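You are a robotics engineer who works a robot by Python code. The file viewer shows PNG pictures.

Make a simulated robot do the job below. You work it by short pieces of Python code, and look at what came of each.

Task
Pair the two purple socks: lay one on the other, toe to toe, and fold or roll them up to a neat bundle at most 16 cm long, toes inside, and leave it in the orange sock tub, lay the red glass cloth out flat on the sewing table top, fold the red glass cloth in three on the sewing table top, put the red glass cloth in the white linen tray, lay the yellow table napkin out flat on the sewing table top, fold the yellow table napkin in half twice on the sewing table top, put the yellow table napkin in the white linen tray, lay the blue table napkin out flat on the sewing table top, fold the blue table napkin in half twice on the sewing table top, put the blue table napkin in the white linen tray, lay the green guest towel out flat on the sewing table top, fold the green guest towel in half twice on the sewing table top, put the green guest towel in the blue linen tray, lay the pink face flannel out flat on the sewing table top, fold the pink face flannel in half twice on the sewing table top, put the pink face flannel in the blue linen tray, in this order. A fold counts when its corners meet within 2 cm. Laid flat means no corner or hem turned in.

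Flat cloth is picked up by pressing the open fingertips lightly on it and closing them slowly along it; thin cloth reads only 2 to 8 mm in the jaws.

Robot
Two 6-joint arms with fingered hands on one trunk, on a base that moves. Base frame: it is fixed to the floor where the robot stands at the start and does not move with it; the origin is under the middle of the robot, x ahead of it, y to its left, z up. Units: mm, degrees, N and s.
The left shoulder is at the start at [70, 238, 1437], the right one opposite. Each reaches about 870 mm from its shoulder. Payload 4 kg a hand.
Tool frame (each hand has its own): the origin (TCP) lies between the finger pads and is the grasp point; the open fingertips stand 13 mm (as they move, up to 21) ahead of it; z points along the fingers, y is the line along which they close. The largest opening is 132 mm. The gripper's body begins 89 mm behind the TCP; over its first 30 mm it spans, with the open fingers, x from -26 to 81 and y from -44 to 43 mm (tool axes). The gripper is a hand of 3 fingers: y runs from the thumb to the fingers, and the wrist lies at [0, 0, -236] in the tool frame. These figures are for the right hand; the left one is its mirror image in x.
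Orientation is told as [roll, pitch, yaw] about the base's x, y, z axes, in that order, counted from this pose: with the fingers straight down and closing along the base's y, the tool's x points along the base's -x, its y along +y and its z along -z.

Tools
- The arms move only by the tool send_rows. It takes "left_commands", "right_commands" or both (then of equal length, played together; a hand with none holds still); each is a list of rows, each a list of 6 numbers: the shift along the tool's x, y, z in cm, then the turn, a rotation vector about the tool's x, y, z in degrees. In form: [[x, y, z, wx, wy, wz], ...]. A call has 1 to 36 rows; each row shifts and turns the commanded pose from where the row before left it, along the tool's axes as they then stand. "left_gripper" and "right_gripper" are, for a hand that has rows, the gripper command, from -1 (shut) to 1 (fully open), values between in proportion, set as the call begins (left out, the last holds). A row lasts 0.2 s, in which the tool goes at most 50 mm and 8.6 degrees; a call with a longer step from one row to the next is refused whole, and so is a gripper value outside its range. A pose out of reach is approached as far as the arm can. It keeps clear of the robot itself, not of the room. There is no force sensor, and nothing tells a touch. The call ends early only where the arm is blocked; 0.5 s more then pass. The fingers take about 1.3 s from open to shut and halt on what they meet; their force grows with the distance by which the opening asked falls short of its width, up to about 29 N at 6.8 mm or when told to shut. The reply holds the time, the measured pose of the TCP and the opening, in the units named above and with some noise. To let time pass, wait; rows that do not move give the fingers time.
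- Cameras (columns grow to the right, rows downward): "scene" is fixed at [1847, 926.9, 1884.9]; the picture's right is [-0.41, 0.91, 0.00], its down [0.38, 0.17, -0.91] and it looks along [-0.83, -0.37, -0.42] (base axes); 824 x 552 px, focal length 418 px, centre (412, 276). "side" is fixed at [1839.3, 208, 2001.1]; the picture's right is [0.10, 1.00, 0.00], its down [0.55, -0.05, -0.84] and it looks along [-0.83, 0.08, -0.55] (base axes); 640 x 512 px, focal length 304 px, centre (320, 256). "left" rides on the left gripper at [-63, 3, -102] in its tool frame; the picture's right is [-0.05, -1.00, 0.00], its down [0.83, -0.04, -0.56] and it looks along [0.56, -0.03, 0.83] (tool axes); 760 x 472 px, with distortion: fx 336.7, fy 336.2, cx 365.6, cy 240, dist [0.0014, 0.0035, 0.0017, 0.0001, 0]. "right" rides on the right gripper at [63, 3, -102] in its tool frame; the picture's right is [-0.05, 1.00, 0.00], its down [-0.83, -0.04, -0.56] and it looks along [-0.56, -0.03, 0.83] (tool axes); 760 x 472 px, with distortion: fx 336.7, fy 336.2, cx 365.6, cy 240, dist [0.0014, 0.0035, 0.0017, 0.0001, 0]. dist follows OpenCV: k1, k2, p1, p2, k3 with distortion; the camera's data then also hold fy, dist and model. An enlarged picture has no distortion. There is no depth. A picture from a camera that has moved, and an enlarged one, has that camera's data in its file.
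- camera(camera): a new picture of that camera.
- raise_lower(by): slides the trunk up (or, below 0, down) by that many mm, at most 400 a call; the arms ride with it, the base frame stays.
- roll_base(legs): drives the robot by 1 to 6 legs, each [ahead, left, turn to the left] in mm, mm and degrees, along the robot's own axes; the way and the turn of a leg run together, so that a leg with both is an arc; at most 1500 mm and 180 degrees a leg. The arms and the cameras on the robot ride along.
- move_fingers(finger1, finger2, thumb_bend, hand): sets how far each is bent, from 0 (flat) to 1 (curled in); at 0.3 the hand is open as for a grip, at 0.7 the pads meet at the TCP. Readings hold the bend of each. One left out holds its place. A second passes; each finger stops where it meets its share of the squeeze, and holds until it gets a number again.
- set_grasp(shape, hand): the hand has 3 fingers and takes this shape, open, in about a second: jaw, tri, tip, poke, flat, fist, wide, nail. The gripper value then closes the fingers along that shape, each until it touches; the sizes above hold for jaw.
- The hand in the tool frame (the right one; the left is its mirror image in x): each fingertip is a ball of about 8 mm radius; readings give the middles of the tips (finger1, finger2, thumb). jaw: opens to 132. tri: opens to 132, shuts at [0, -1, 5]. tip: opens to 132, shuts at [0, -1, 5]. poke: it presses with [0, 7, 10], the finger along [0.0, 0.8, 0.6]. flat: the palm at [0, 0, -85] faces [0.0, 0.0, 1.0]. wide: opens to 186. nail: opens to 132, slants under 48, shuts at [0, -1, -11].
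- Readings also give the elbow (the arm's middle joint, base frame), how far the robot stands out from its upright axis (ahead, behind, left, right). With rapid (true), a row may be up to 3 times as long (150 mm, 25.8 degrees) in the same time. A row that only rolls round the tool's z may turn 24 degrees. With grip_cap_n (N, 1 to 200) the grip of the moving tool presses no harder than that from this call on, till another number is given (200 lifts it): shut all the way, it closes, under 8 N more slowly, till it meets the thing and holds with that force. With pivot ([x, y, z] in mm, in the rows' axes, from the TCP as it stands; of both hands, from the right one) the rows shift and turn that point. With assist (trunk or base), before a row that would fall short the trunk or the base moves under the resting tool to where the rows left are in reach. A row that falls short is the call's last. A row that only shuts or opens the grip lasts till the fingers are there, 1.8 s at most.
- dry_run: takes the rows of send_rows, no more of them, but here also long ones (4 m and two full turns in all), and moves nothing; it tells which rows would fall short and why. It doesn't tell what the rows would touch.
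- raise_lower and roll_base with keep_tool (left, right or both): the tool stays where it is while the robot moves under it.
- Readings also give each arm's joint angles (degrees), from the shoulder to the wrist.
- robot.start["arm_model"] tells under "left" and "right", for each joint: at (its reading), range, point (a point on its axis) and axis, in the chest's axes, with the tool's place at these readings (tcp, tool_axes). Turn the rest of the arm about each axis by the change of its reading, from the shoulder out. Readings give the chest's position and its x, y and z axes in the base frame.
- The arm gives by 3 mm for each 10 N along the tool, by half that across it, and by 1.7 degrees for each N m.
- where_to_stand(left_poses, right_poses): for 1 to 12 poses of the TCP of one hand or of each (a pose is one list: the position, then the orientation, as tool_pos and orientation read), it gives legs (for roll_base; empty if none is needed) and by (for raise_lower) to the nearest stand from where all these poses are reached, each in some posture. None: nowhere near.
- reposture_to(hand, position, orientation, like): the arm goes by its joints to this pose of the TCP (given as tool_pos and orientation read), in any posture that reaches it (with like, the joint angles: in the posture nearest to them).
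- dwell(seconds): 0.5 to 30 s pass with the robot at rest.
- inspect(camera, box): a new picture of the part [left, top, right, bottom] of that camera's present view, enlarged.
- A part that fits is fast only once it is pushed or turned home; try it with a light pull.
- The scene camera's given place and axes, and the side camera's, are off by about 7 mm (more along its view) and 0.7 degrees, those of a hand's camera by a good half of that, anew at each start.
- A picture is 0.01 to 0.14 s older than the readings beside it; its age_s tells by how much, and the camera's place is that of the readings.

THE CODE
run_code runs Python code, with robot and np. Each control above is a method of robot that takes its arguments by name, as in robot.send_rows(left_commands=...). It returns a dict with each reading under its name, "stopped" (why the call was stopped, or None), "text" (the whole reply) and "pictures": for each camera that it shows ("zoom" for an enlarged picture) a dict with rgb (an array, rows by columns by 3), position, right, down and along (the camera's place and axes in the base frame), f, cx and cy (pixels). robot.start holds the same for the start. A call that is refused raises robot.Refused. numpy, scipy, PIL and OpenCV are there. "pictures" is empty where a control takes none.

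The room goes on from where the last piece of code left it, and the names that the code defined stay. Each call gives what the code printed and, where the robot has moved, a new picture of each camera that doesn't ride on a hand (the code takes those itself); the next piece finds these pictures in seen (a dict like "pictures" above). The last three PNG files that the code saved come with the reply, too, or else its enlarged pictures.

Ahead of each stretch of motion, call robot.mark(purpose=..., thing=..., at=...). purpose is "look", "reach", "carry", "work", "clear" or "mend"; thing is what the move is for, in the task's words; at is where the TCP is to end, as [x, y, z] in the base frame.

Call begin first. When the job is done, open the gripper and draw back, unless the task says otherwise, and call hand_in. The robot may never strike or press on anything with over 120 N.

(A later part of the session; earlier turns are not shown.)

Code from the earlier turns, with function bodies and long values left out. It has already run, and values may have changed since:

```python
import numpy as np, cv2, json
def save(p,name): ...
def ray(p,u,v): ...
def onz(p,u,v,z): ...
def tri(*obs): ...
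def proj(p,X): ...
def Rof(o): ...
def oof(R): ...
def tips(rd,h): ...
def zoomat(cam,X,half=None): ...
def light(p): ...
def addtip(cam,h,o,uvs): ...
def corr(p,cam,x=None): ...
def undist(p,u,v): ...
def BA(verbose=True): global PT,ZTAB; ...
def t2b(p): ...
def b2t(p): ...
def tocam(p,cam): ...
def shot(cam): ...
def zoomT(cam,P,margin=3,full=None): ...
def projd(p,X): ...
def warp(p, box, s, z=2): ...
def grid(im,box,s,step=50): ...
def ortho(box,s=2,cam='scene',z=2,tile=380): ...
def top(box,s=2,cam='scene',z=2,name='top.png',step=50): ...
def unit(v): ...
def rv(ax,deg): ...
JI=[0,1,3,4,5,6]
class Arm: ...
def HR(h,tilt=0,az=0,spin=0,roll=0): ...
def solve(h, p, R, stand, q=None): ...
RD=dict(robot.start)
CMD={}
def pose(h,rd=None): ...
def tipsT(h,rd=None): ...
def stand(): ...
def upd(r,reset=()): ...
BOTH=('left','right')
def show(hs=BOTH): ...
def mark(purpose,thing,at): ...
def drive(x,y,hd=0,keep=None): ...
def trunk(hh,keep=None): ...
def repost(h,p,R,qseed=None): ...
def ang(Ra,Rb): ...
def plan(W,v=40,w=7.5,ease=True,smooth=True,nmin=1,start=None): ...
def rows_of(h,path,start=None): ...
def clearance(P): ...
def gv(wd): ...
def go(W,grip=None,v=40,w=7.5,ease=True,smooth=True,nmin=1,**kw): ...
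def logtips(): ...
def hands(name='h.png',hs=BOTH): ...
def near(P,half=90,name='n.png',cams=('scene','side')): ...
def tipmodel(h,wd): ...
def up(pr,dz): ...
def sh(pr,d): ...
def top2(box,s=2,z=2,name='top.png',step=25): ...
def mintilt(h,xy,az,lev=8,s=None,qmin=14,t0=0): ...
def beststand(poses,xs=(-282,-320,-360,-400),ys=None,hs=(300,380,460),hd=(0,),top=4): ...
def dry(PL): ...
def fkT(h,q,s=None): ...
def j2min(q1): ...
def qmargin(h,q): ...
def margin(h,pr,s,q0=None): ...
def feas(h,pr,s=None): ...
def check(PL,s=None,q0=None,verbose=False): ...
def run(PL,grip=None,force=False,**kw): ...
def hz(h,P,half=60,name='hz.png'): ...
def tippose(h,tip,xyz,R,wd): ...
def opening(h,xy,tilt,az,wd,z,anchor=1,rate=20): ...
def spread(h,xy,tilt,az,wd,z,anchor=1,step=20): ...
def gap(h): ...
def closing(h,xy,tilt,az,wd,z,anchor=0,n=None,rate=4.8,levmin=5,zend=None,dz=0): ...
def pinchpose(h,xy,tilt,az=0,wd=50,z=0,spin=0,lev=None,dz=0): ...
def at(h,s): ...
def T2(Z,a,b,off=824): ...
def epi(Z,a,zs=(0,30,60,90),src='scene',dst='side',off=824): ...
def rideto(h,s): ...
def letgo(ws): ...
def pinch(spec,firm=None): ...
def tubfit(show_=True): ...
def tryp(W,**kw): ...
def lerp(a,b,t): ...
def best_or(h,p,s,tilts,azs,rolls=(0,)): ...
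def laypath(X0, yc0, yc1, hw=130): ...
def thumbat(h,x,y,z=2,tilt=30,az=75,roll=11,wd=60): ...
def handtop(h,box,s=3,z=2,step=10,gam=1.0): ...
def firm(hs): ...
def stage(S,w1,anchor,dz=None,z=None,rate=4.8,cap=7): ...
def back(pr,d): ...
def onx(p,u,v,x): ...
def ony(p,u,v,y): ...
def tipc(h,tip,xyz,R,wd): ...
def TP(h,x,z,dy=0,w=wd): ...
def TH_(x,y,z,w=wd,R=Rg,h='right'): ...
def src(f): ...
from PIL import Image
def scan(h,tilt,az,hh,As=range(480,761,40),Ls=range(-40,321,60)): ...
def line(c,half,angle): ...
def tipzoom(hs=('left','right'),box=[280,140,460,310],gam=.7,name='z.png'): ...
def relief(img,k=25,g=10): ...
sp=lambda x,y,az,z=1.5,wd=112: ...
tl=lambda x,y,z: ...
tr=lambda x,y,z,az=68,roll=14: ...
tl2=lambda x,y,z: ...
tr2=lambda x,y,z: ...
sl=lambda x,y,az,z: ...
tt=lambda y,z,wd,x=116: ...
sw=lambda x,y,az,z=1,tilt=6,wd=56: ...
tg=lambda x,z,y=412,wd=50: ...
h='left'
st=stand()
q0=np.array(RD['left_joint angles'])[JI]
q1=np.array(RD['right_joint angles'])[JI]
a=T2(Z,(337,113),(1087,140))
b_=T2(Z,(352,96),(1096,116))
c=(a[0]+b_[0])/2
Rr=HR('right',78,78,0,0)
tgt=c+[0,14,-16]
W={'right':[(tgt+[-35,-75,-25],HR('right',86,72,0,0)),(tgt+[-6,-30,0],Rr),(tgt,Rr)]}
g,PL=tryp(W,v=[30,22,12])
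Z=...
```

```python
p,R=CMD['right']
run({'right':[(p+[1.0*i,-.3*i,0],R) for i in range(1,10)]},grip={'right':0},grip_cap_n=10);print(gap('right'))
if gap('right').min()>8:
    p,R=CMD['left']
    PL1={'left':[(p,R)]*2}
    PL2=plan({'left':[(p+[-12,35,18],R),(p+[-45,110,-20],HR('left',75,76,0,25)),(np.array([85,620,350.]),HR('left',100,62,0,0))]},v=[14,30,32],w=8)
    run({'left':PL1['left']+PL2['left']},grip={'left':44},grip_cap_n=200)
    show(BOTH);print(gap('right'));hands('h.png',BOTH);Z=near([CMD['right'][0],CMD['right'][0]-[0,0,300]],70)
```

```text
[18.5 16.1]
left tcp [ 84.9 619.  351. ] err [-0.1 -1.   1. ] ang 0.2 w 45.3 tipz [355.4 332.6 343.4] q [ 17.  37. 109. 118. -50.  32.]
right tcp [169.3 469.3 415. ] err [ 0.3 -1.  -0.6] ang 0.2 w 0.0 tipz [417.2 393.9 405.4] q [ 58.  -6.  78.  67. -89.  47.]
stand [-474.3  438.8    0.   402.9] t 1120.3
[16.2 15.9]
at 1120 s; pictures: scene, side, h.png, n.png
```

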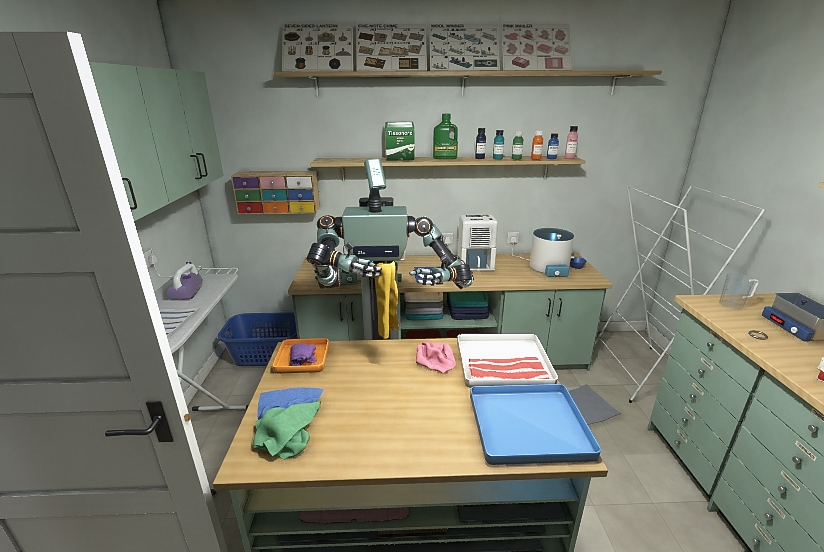

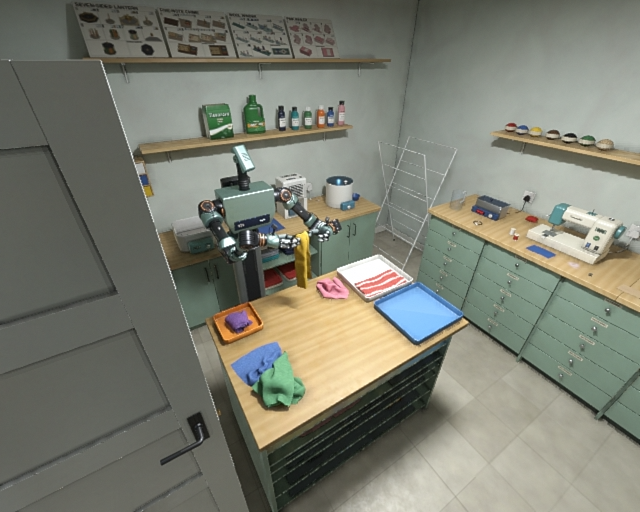

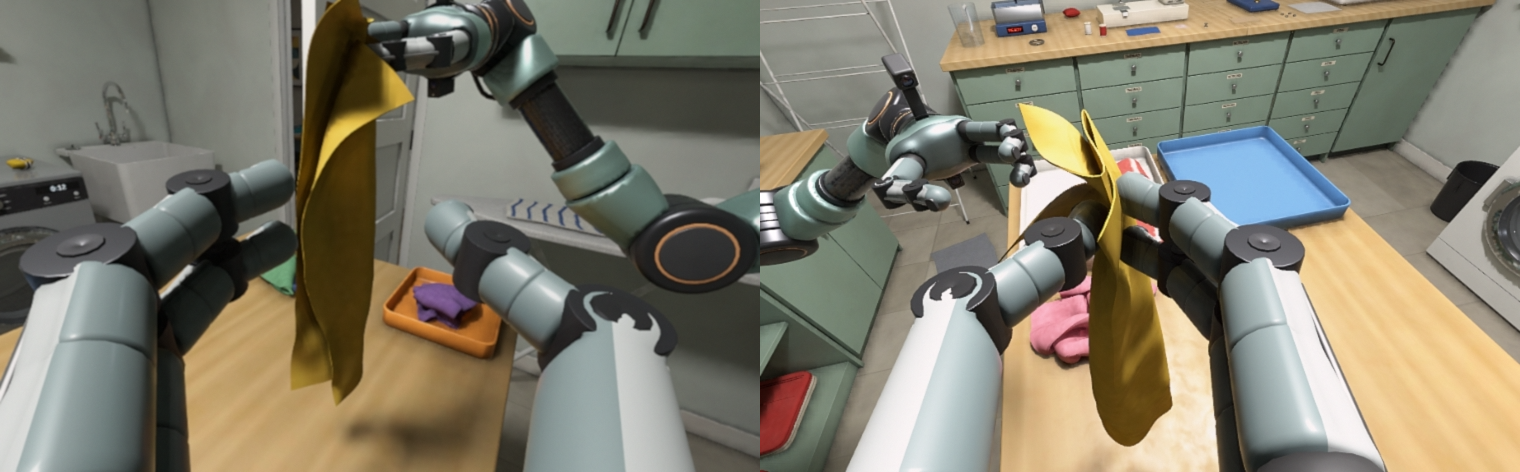

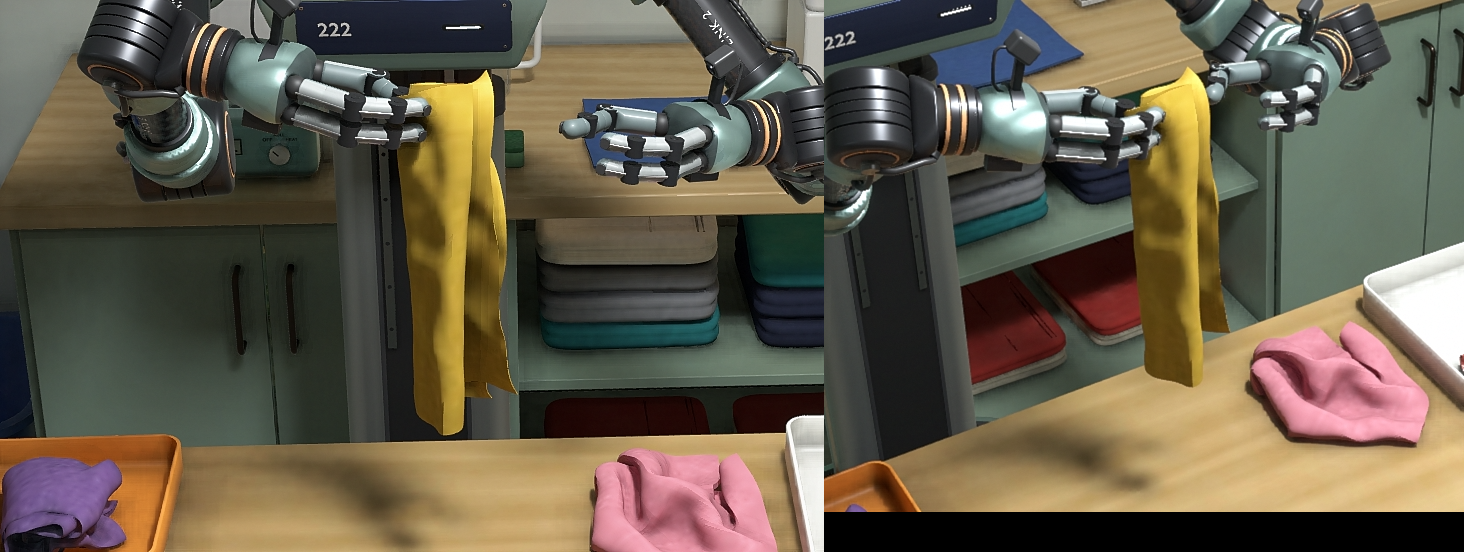

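```python
def zz2(bl,br,gam=.65,name='h.png'):
    a=tocam(robot.inspect(camera='left',box=bl)['pictures']['zoom'],'left');b=tocam(robot.inspect(camera='right',box=br)['pictures']['zoom'],'right')
    Image.fromarray(np.clip(255*(np.hstack([a['rgb'],b['rgb']])/255.)**gam,0,255).astype('uint8')).save(name);return a,b
pl,pr=zz2([200,0,522,200],[120,70,490,300])
Z=near([[120,500,400],[170,540,450]],35)
```

```text
at 1120 s; pictures: h.png, n.png
```

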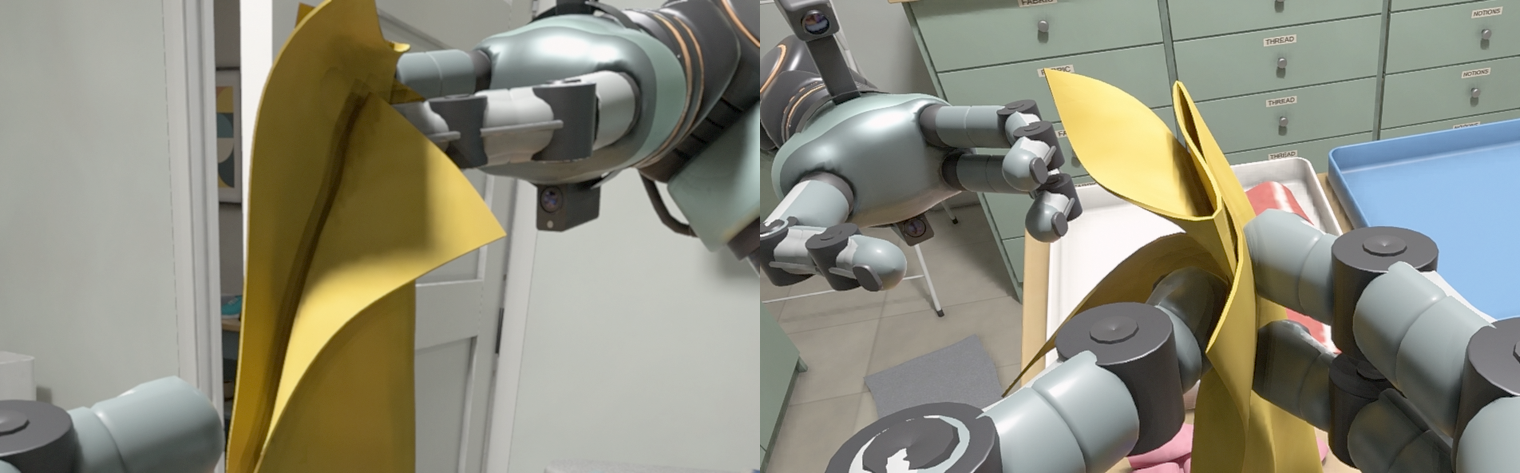

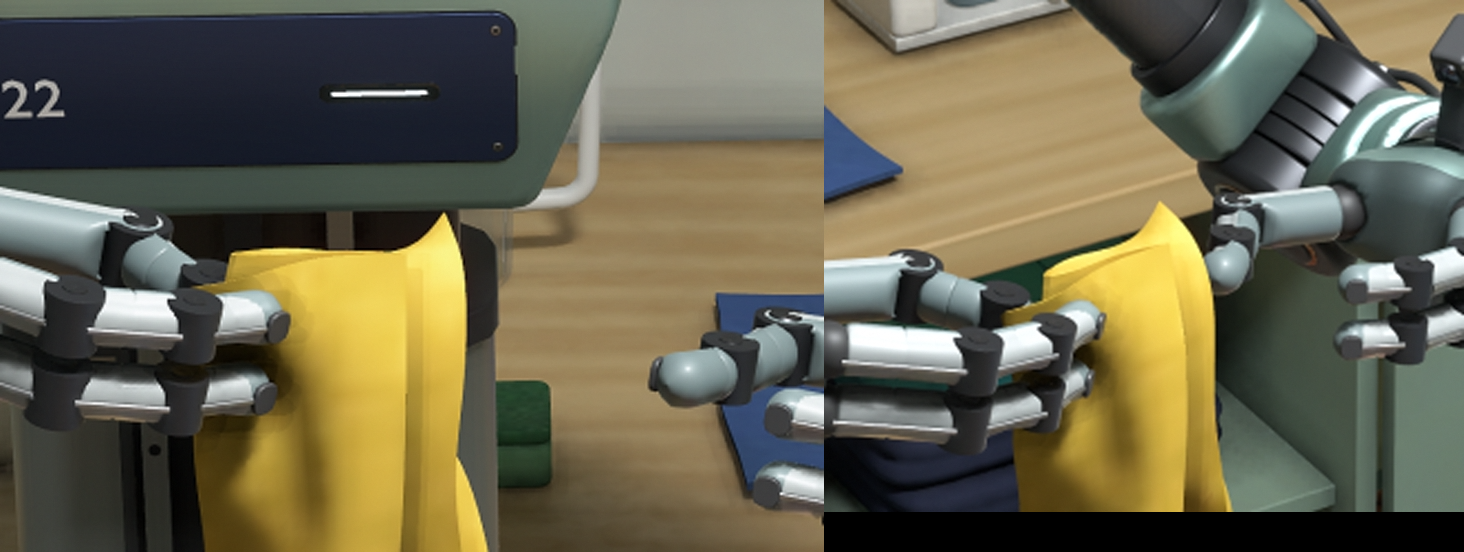

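```python
print('L1 tip',tri((Z['scene'],445,212),(Z['side'],1160-824,201),(pr,285,69)))
print('L1 side',T2(Z,(466,310),(1212,285)),'L1 hem',tri((Z['scene'],400,251),(pr,345,187)),'fold',tri((Z['scene'],407,254),(pr,418,83)))
t2=tri((pl,505,237),(pr,245,392));print('L2 tip',t2)
print('L2 hem',tri((pl,440,152),(pr,345,275)),tri((pl,385,100),(pr,420,232)))
o,d=ray(pl,380,300);ts=np.arange(150,320,1.);P=o+ts[:,None]*d;ds=np.linalg.norm(P-t2[0],axis=1);print(ds.min(),P[ds.argmin()])
```

```text
L1 tip (array([140.4, 528.9, 441.2]), [0.3, 0.8, 0.9])
L1 side (array([169.8, 533.5, 420.9]), [2.0, 2.0]) L1 hem (array([145.8, 513.3, 427. ]), [4.7, 4.7]) fold (array([166.3, 518.1, 439.5]), [0.5, 0.5])
L2 tip (array([117.8, 489.1, 390.6]), [0.2, 0.2])
L2 hem (array([141.5, 492.3, 412.3]), [3.5, 3.5]) (array([159.6, 487.1, 424.6]), [1.3, 1.3])
38.23424238414393 [146.5 506.7 372.4]
at 1120 s; pictures: none, as the robot has not moved
```

```python
pl,pr=zz2([200,250,522,450],[250,300,490,449])
Z=near([[130,500,130],[200,570,200]],35)
```

```text
at 1120 s; pictures: h.png, n.png
```

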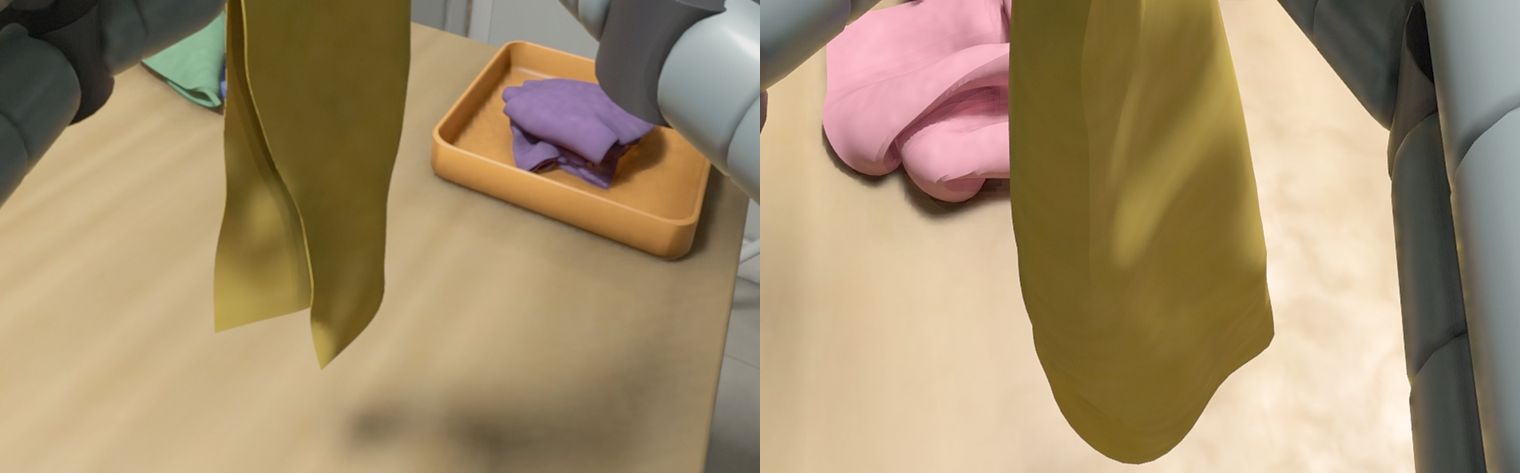

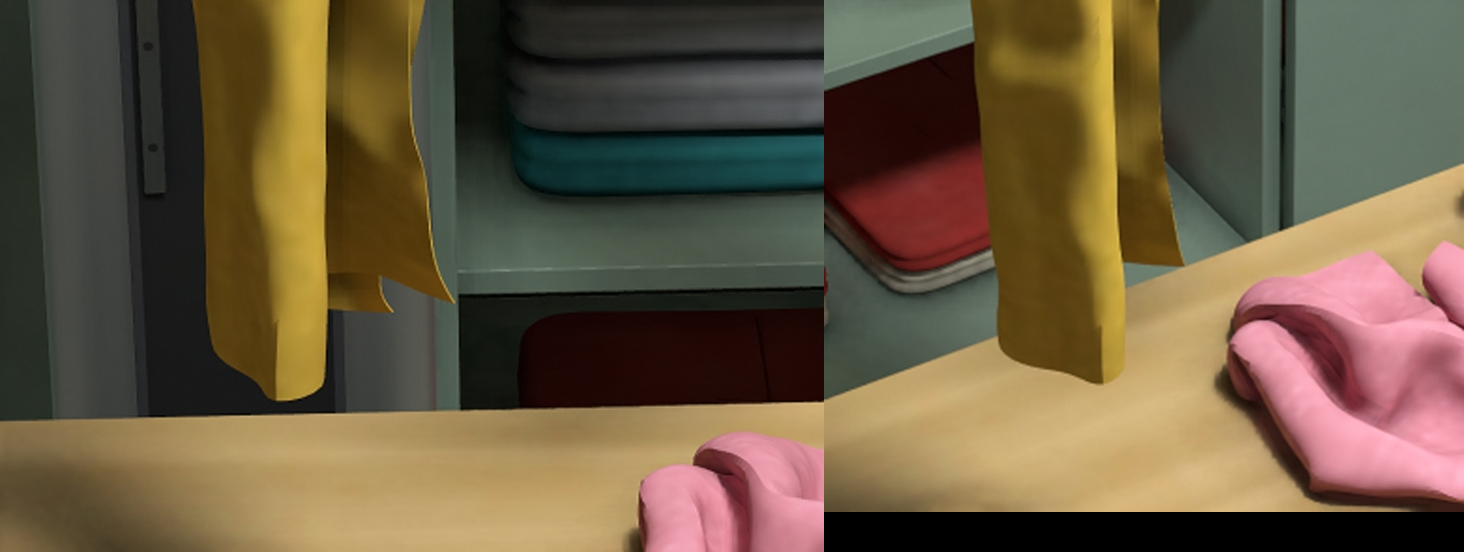

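```python
c4=tri((pl,215,332),(Z['scene'],455,303),(Z['side'],1184-824,266));print('L4',c4)
print('L4 hem',tri((pl,310,308),(Z['scene'],380,277)),'L4 side',tri((pl,220,240),(Z['scene'],428,215)))
print('L3',tri((pl,323,369),(Z['scene'],392,313)))
q0=np.array(RD['left_joint angles'])[JI]
for az in (60,70):
  for tilt,sp_ in ((90,175),(90,150),(100,150),(80,165)):
    out=[]
    for p in ((165,540,220),(150,520,220)):
        pr_=(np.array(p,float),HR('left',tilt,az,sp_));q,e,P=solve('left',*pr_,stand(),q0-[0,0,0,0,0,170]);out.append((round(float(margin('left',pr_,stand(),q))),round(q[5])))
    print(az,tilt,sp_,out)
```

```text
L4 (array([178.2, 548.8, 158.8]), [0.3, 0.3, 0.5])
L4 hem (array([156. , 521.9, 157.3]), [0.6, 0.6]) L4 side (array([180. , 541.1, 195.4]), [1.2, 1.2])
L3 (array([146.6, 526.2, 136. ]), [0.1, 0.1])
60 90 175 [(22, -150), (25, -147)]
60 90 150 [(33, -125), (30, -122)]
60 100 150 [(34, -138), (33, -136)]
60 80 165 [(31, -129), (28, -127)]
70 90 175 [(16, -156), (19, -153)]
70 90 150 [(40, -131), (37, -128)]
70 100 150 [(31, -141), (33, -139)]
70 80 165 [(35, -137), (34, -135)]
at 1120 s; pictures: none, as the robot has not moved
```

```python
Rl=HR('left',90,78,165);c=np.array([146.6,526.2,136+50]);tgt=c+[-2,-9,12];pre=tgt-Rl[:,2]*48
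p,R=CMD['right']
W={'left':[(np.array([100,630,290.]),HR('left',96,66,70)),(pre-Rl[:,2]*40+[0,0,10],HR('left',92,74,140)),(pre,Rl)],'right':[(p+[0,0,25],R),(p+[0,0,50],R),(p+[0,0,50],R)]}
g,PL=tryp(W,v=[30,30,16],w=8.4);check(PL,verbose=True)
if g:
    mark('mend','yellow table napkin',tgt);run(PL,grip={'left':26});show(BOTH);hands('h.png',['left']);Z=near([tgt],55)
```

```text
left rows 21 ikerr 0.0 clear 129 maxdq 10 min|q5| 51 margins [83. 28. 37. 44. 32. 21.] q [  30.   16.   73.  102.  -83. -151.]
right rows 21 ikerr 0.0 clear 233 maxdq 1 min|q5| 89 margins [105.  14.  65.  96.  25. 121.] q [ 65.  -6.  75.  68. -90.  51.]
left tcp [135.5 562.  198.8] err [ 0.8 -2.2  0.8] ang 0.5 w 25.7 tipz [184.2 207.8 185.5] q [  30.   16.   73.  102.  -83. -151.]
right tcp [170.3 469.3 466.2] err [ 1.3 -0.9  0.6] ang 0.2 w 0.0 tipz [468.4 445.1 456.6] q [ 65.  -6.  75.  68. -90.  51.]
stand [-474.4  436.     0.   403.3] t 1125.0
at 1125 s; pictures: scene, side, h.png, n.png
```

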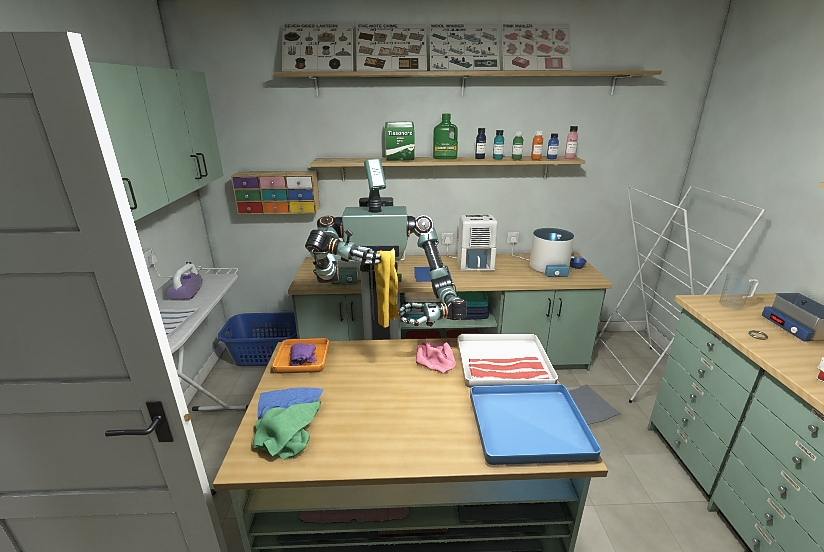

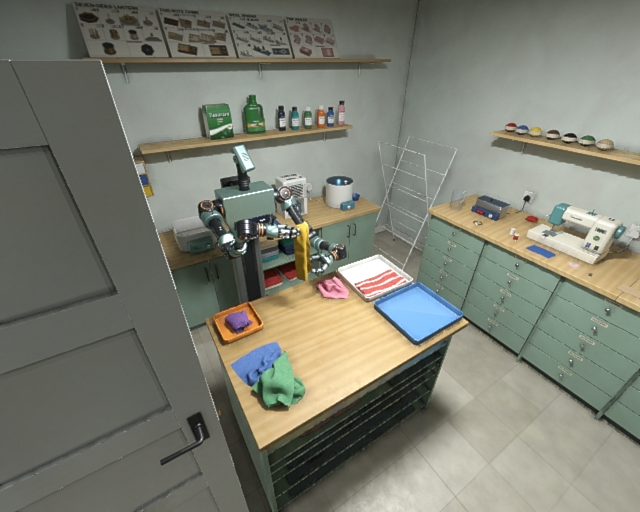

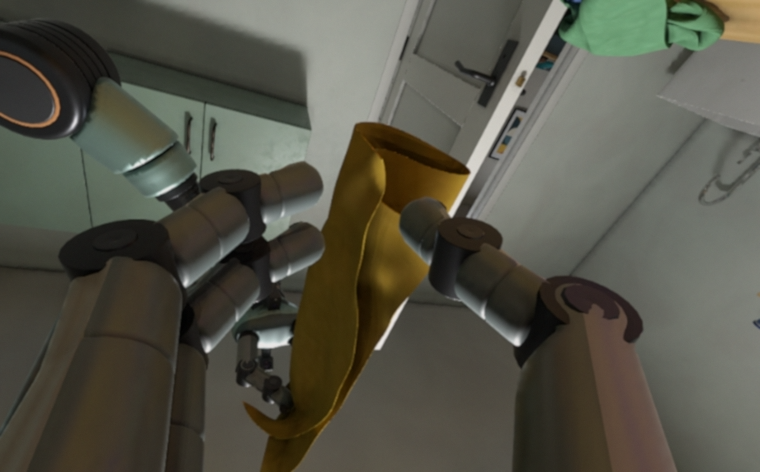

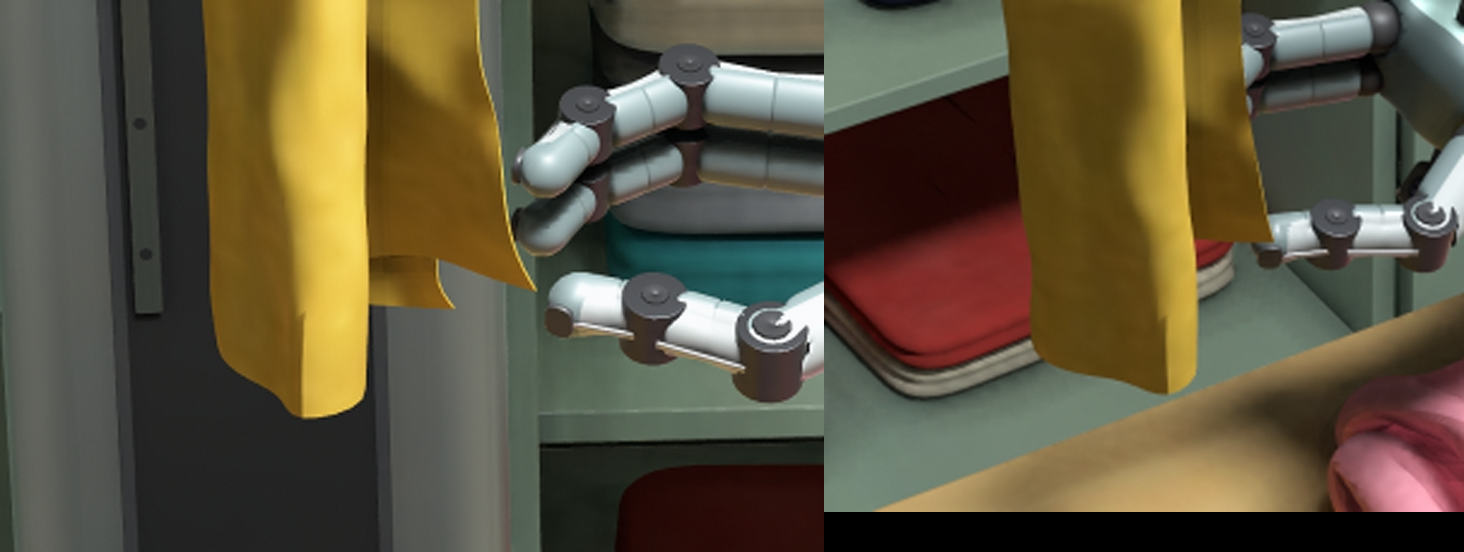

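```python
pl=tocam(robot.camera(camera='left')['pictures']['left'],'left')
c,e=tri((pl,383,158),(Z['scene'],455,308));print(c,e)
if max(e)<3 and np.linalg.norm(c-[147,526,186])<12:
    tgt=c+[-4,-10,11]
    run(plan({'left':[(tgt-Rl[:,2]*20+[-2,0,-2],Rl),(tgt,Rl)]},v=14))
    run({'left':[(tgt,Rl)]*6},grip={'left':0},grip_cap_n=200);print(gap('left'));hands('h.png',['left']);Z=near([tgt],55)
```

```text
[144.3 527.6 184. ] [1.6, 1.6]
[13.1 10.6]
at 1130 s; pictures: scene, side, h.png, n.png
```

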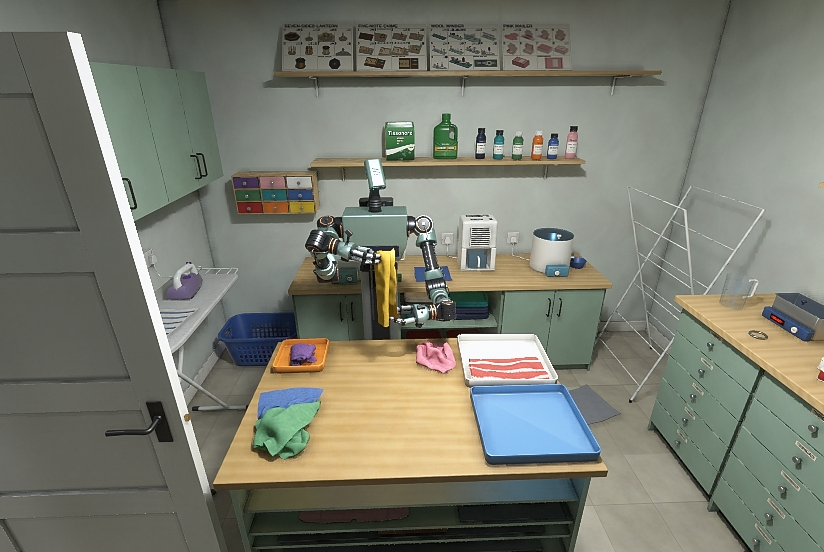

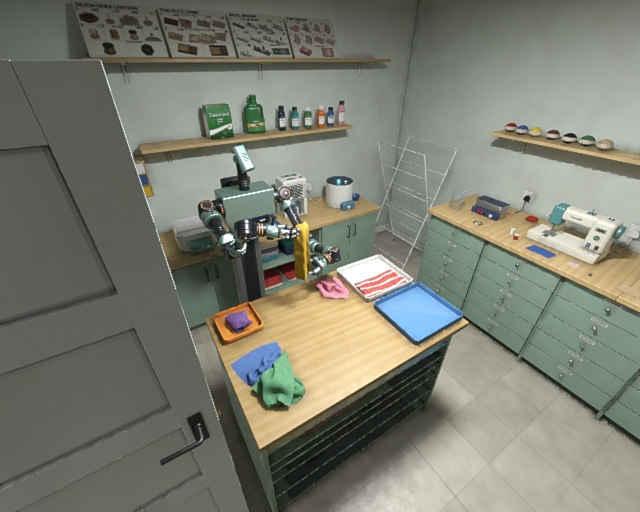

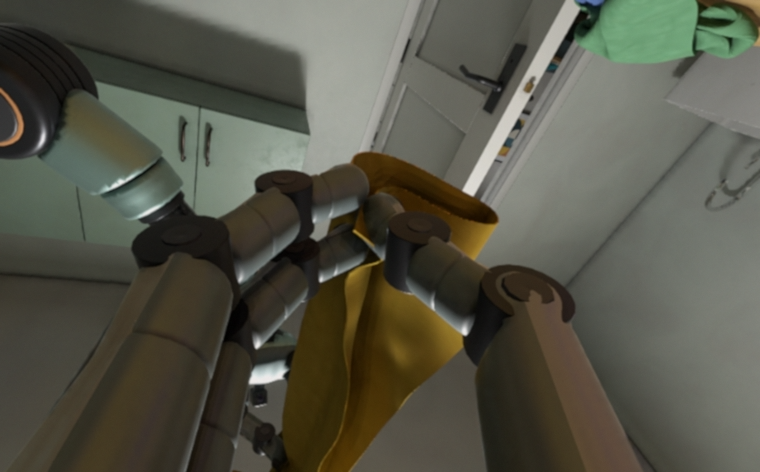

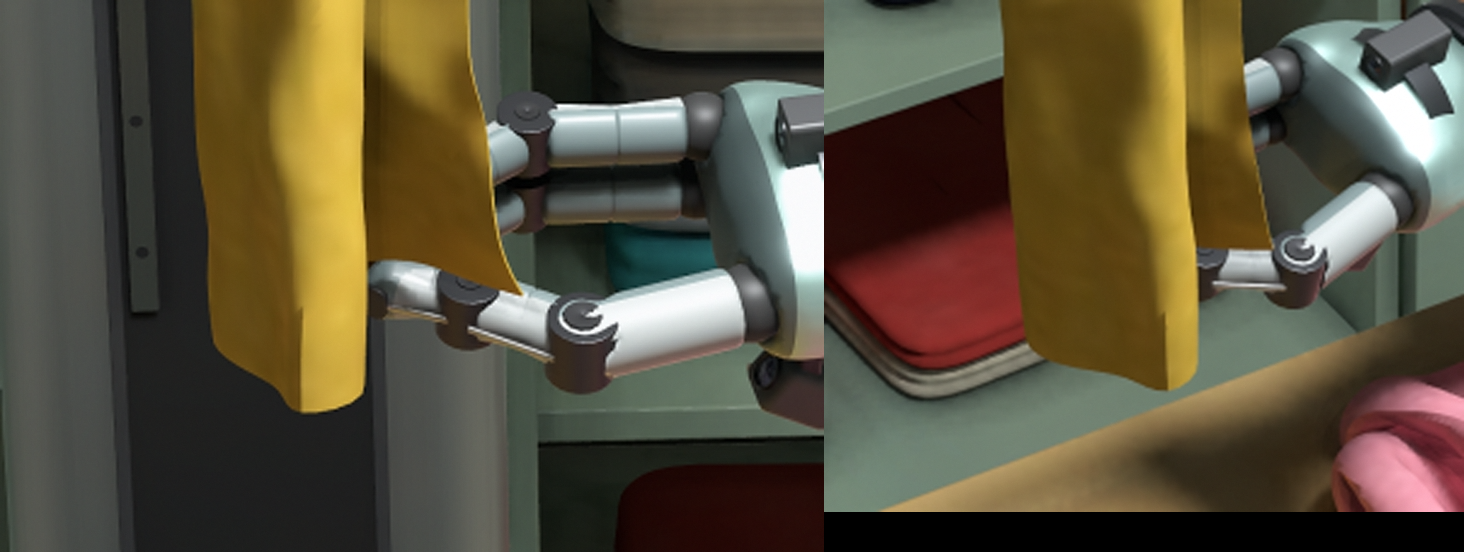

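```python
p,R=CMD['right']
W={'left':[(np.array([132,530,250.]),HR('left',88,78,125)),(np.array([135,535,340.]),HR('left',82,74,75)),(np.array([150,520,440.]),HR('left',58,88,0,45))],
   'right':[(np.array([205,430,430.]),R),(np.array([220,385,360.]),HR('right',80,72,0)),(np.array([200,365,300.]),HR('right',80,70,0))]}
g,PL=tryp(W,v=30,w=8.2);check(PL,verbose=True)
print(max(np.linalg.norm(a[0]-b[0]) for a,b in zip(PL['left'],PL['right'])))
if g:
    run(PL);p,R=CMD['right']
    PL2=plan({'right':[(p+[-12,-35,0],R),(np.array([85,310,215.]),HR('right',100,62,0,0))]},v=[14,32])
    run({'right':[(p,R)]*2+PL2['right']},grip={'right':30},grip_cap_n=200);upd(robot.dwell(seconds=.8))
    show(BOTH);print(gap('left'));hands('h.png',BOTH);Z=near([CMD['left'][0],[150,500,20]],70)
```

```text
left rows 17 ikerr 0.0 clear 128 maxdq 12 min|q5| 81 margins [96. 23. 48. 67. 17. 26.] q [ 59.   8.  93.  65. -98.  15.]
right rows 17 ikerr 0.0 clear 196 maxdq 3 min|q5| 80 margins [104.  15.  55.  87.  25. 122.] q [ 45.   7.  77.  77. -80.  35.]
270.17106630229875
left tcp [151.7 517.9 443.6] err [ 1.7 -2.1  3.6] ang 0.2 w 0.1 tipz [443.5 429.8 429.2] q [ 59.   7.  93.  64. -98.  16.]
right tcp [ 85.2 310.7 214.6] err [ 0.2  0.7 -0.4] ang 0.3 w 31.3 tipz [219.  195.9 206.9] q [  8.  19. 100. 110. -57.  14.]
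stand [-475.5  437.5    0.   402.6] t 1138.9
[ 9.1 10.6]
at 1140 s; pictures: scene, side, h.png, n.png
```

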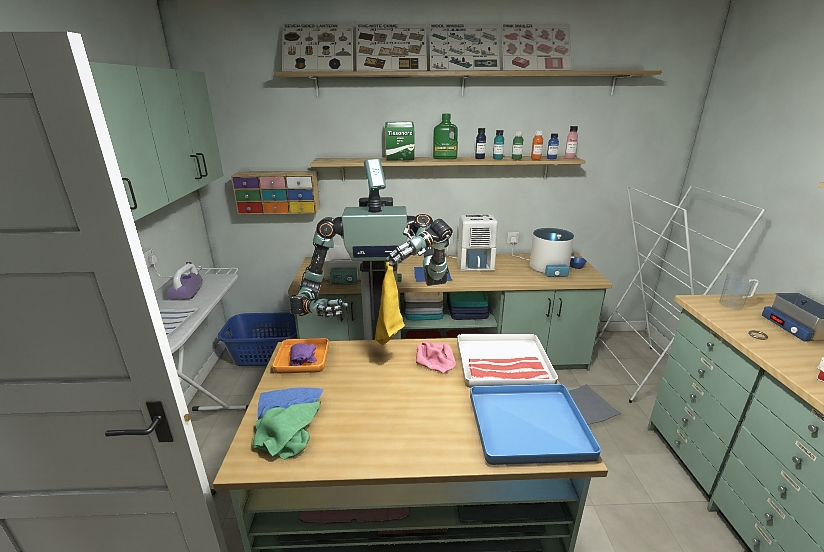

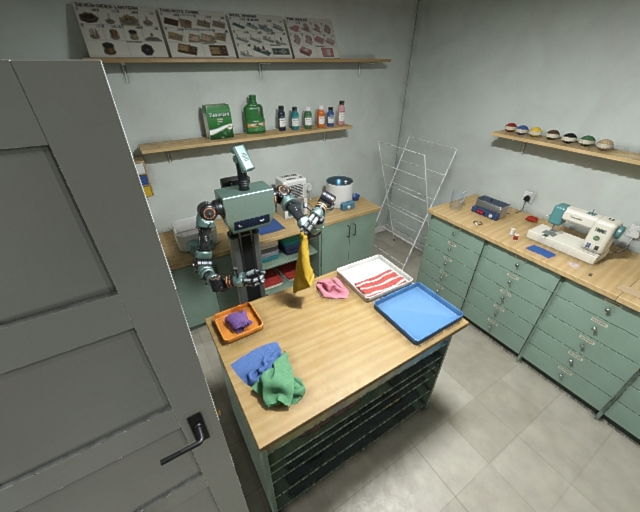

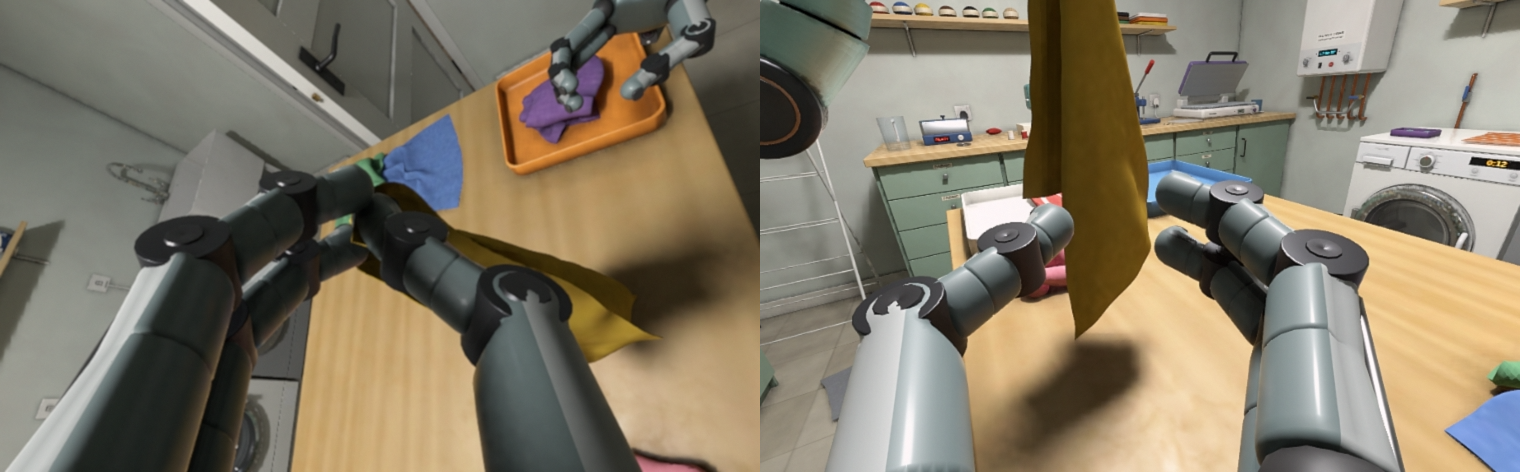

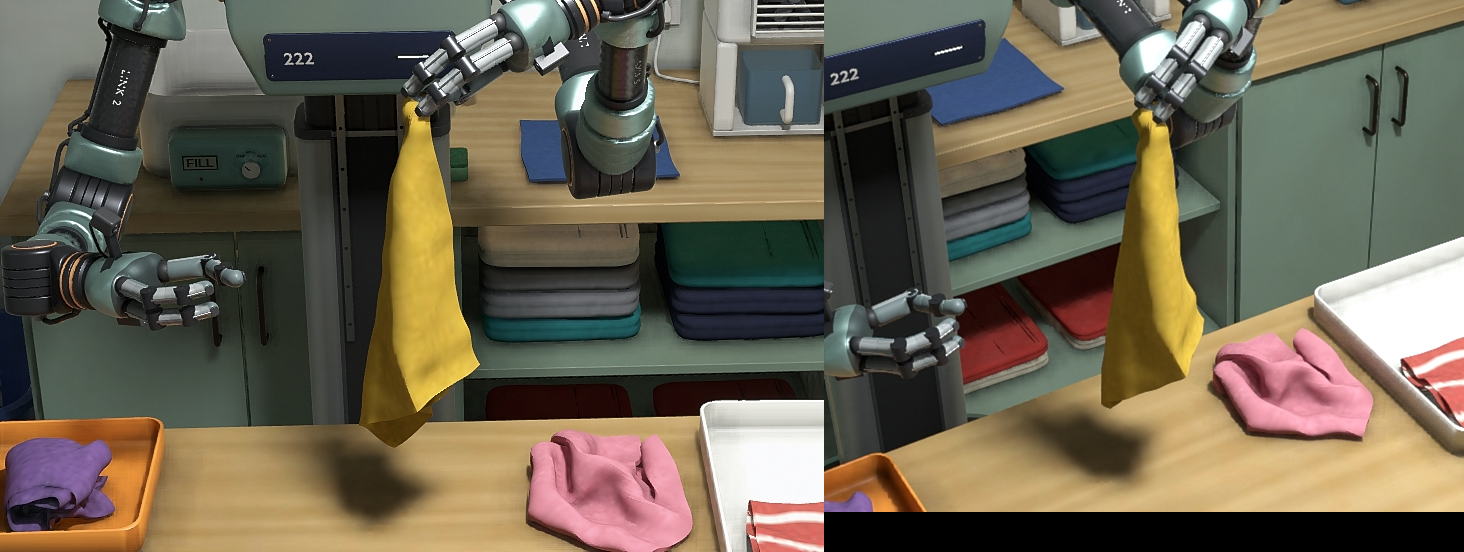

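```python
pl,pr=zz2([440,200,740,386],[130,100,530,348])
P0=pose('left')[0]
pl0=tocam(robot.camera(camera='left')['pictures']['left'],'left');pr0=tocam(robot.camera(camera='right')['pictures']['right'],'right')
for a in ((660,339),(634,296)):
    for b in ((263,197),(316,338)):
        c,e=tri((pl0,*a),(pr0,*b));print(a,b,c.round(),e,np.linalg.norm(c-P0).round())
c,e=T2(Z,(479,366),(1203,320));print('left',c.round(),e,np.linalg.norm(c-P0).round())
```

```text
(660, 339) (263, 197) [ 90. 520. 177.] [1.6, 1.6] 273.0
(660, 339) (316, 338) [107. 497.  17.] [7.9, 7.9] 429.0
(634, 296) (263, 197) [ 92. 489. 186.] [8.1, 8.1] 266.0
(634, 296) (316, 338) [107. 458.  50.] [2.6, 2.6] 401.0
left [166. 566. 169.] [0.1, 0.1] 279.0
at 1142 s; pictures: h.png
```

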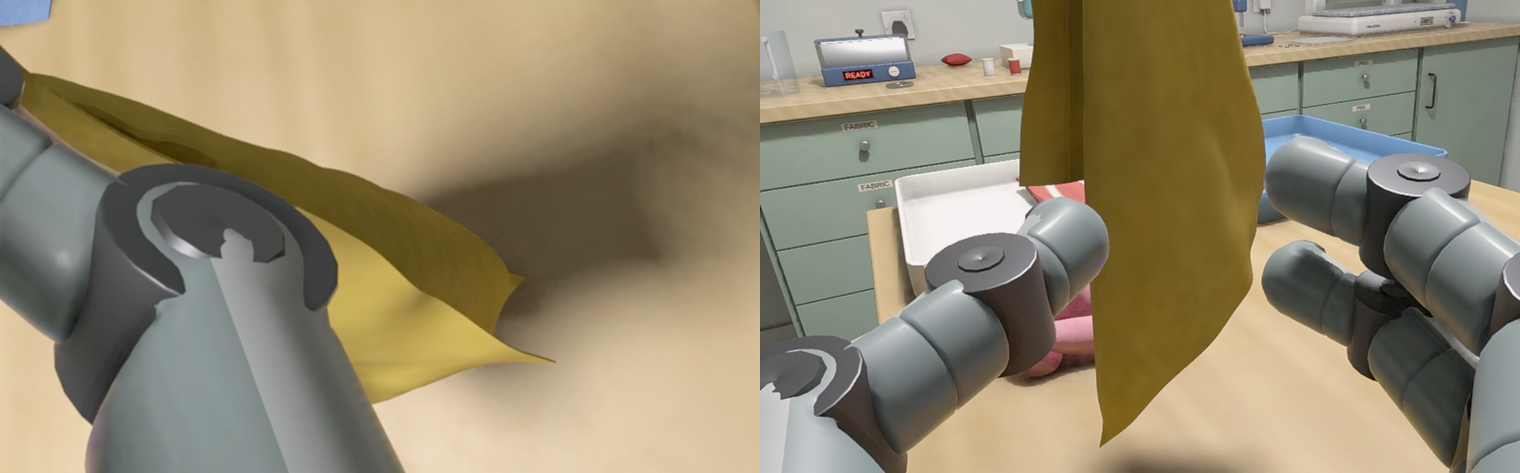

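```python
def hz(bl,br,gam=.65):
    global pl,pr;pl,pr=zz2(bl,br,gam)
CMD['left']=pose('left')
W={'left':[(np.array([200,478,452.]),HR('left',58,46,0,22))],'right':[(np.array([95,340,195.]),HR('right',104,56,0,0))]}
g,PL=tryp(W,v=20,w=5);check(PL,verbose=True)
if g:
    run(PL);upd(robot.dwell(seconds=.6));hands('h.png',BOTH);Z=near([[150,440,120],[200,470,260]],70)
```

```text
left rows 11 ikerr 0.0 clear 235 maxdq 6 min|q5| 97 margins [107.   6.  46. 102.  14. 121.] q [  63.  -15.   95.   13. -101.   51.]
right rows 11 ikerr 0.0 clear 87 maxdq 1 min|q5| 53 margins [ 72.  19.  45.  54.  58. 158.] q [  6.   9.  98. 107. -53.   7.]
at 1147 s; pictures: scene, side, h.png, n.png
```

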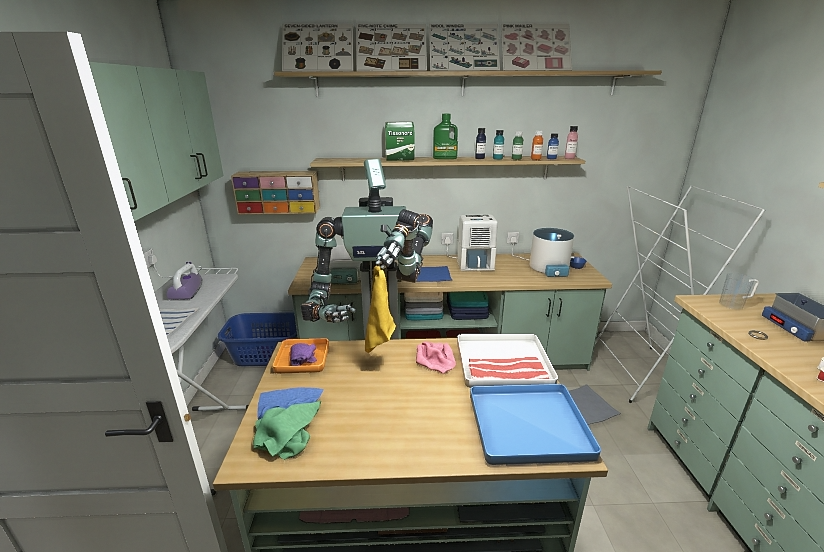

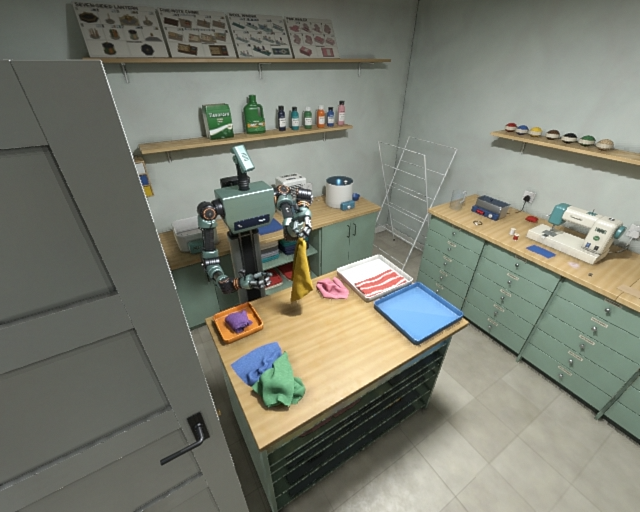

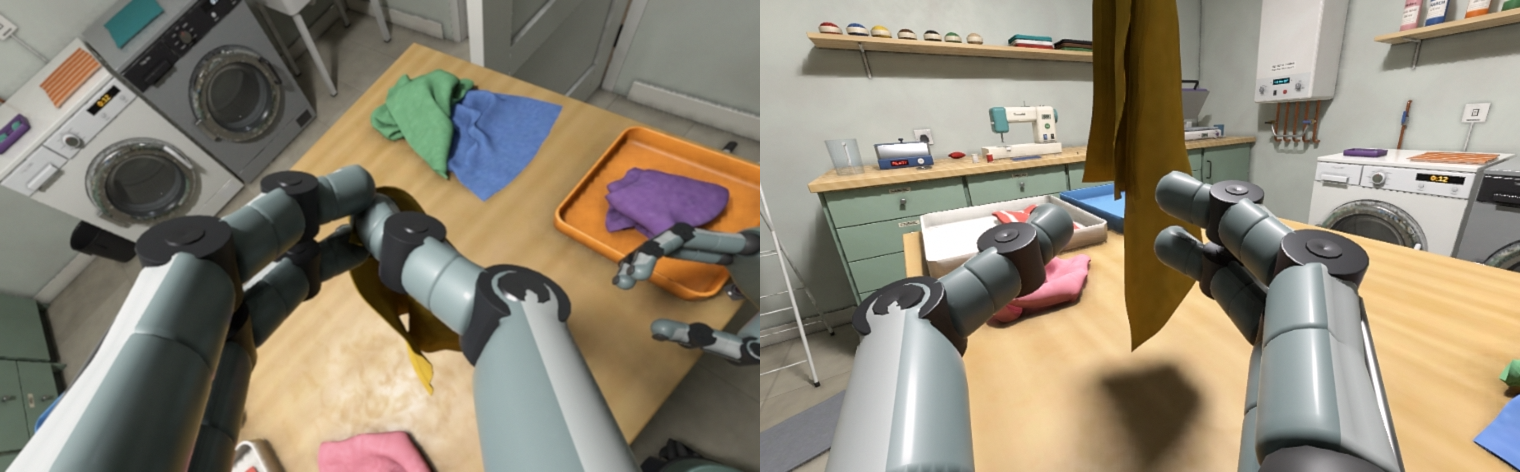

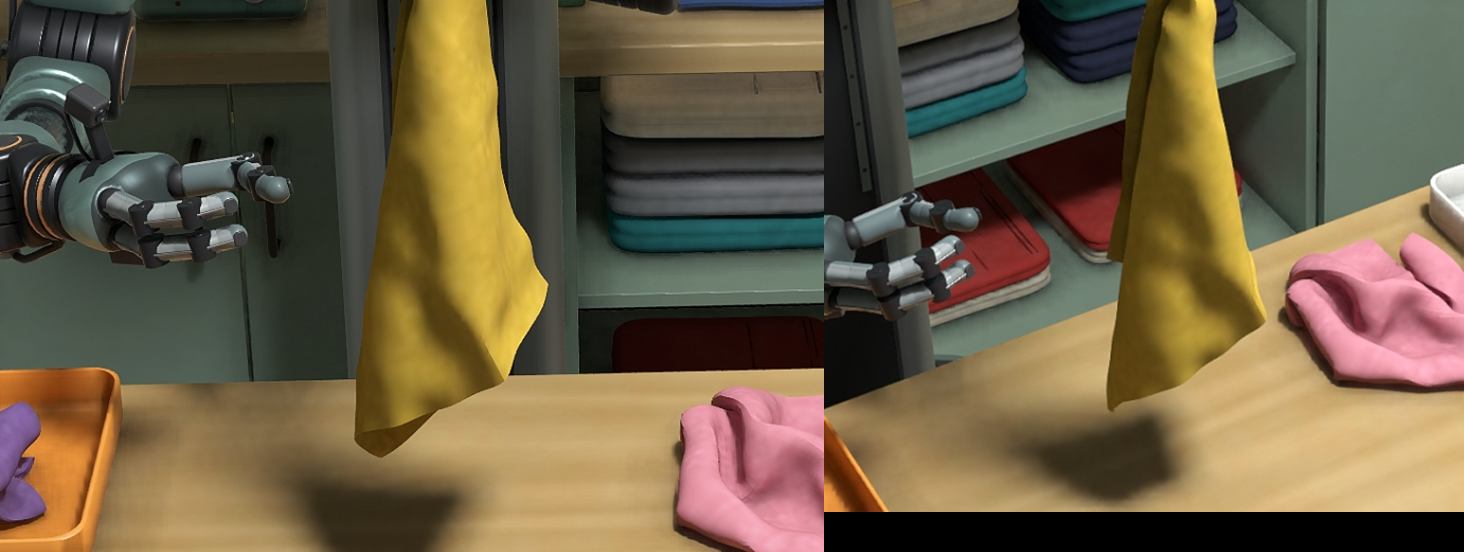

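```python
P0=pose('left')[0]
pl0=tocam(robot.camera(camera='left')['pictures']['left'],'left');pr0=tocam(robot.camera(camera='right')['pictures']['right'],'right')
for b in ((324,181),(360,192)):
    for cam,a in ((Z['side'],(1109-824,260)),(pl0,(432,394))):
        c,e=tri((cam,*a),(pr0,*b));print(a,b,c.round(),e,np.linalg.norm(c-P0).round())
hz([300,220,560,400],[250,80,490,240],.5)
```

```text
(285, 260) (324, 181) [144. 440. 185.] [13.7, 13.7] 275.0
(432, 394) (324, 181) [179. 531. 180.] [0.2, 0.2] 277.0
(285, 260) (360, 192) [159. 431. 185.] [2.7, 2.7] 274.0
(432, 394) (360, 192) [195. 523. 166.] [16.6, 16.6] 288.0
at 1147 s; pictures: h.png
```

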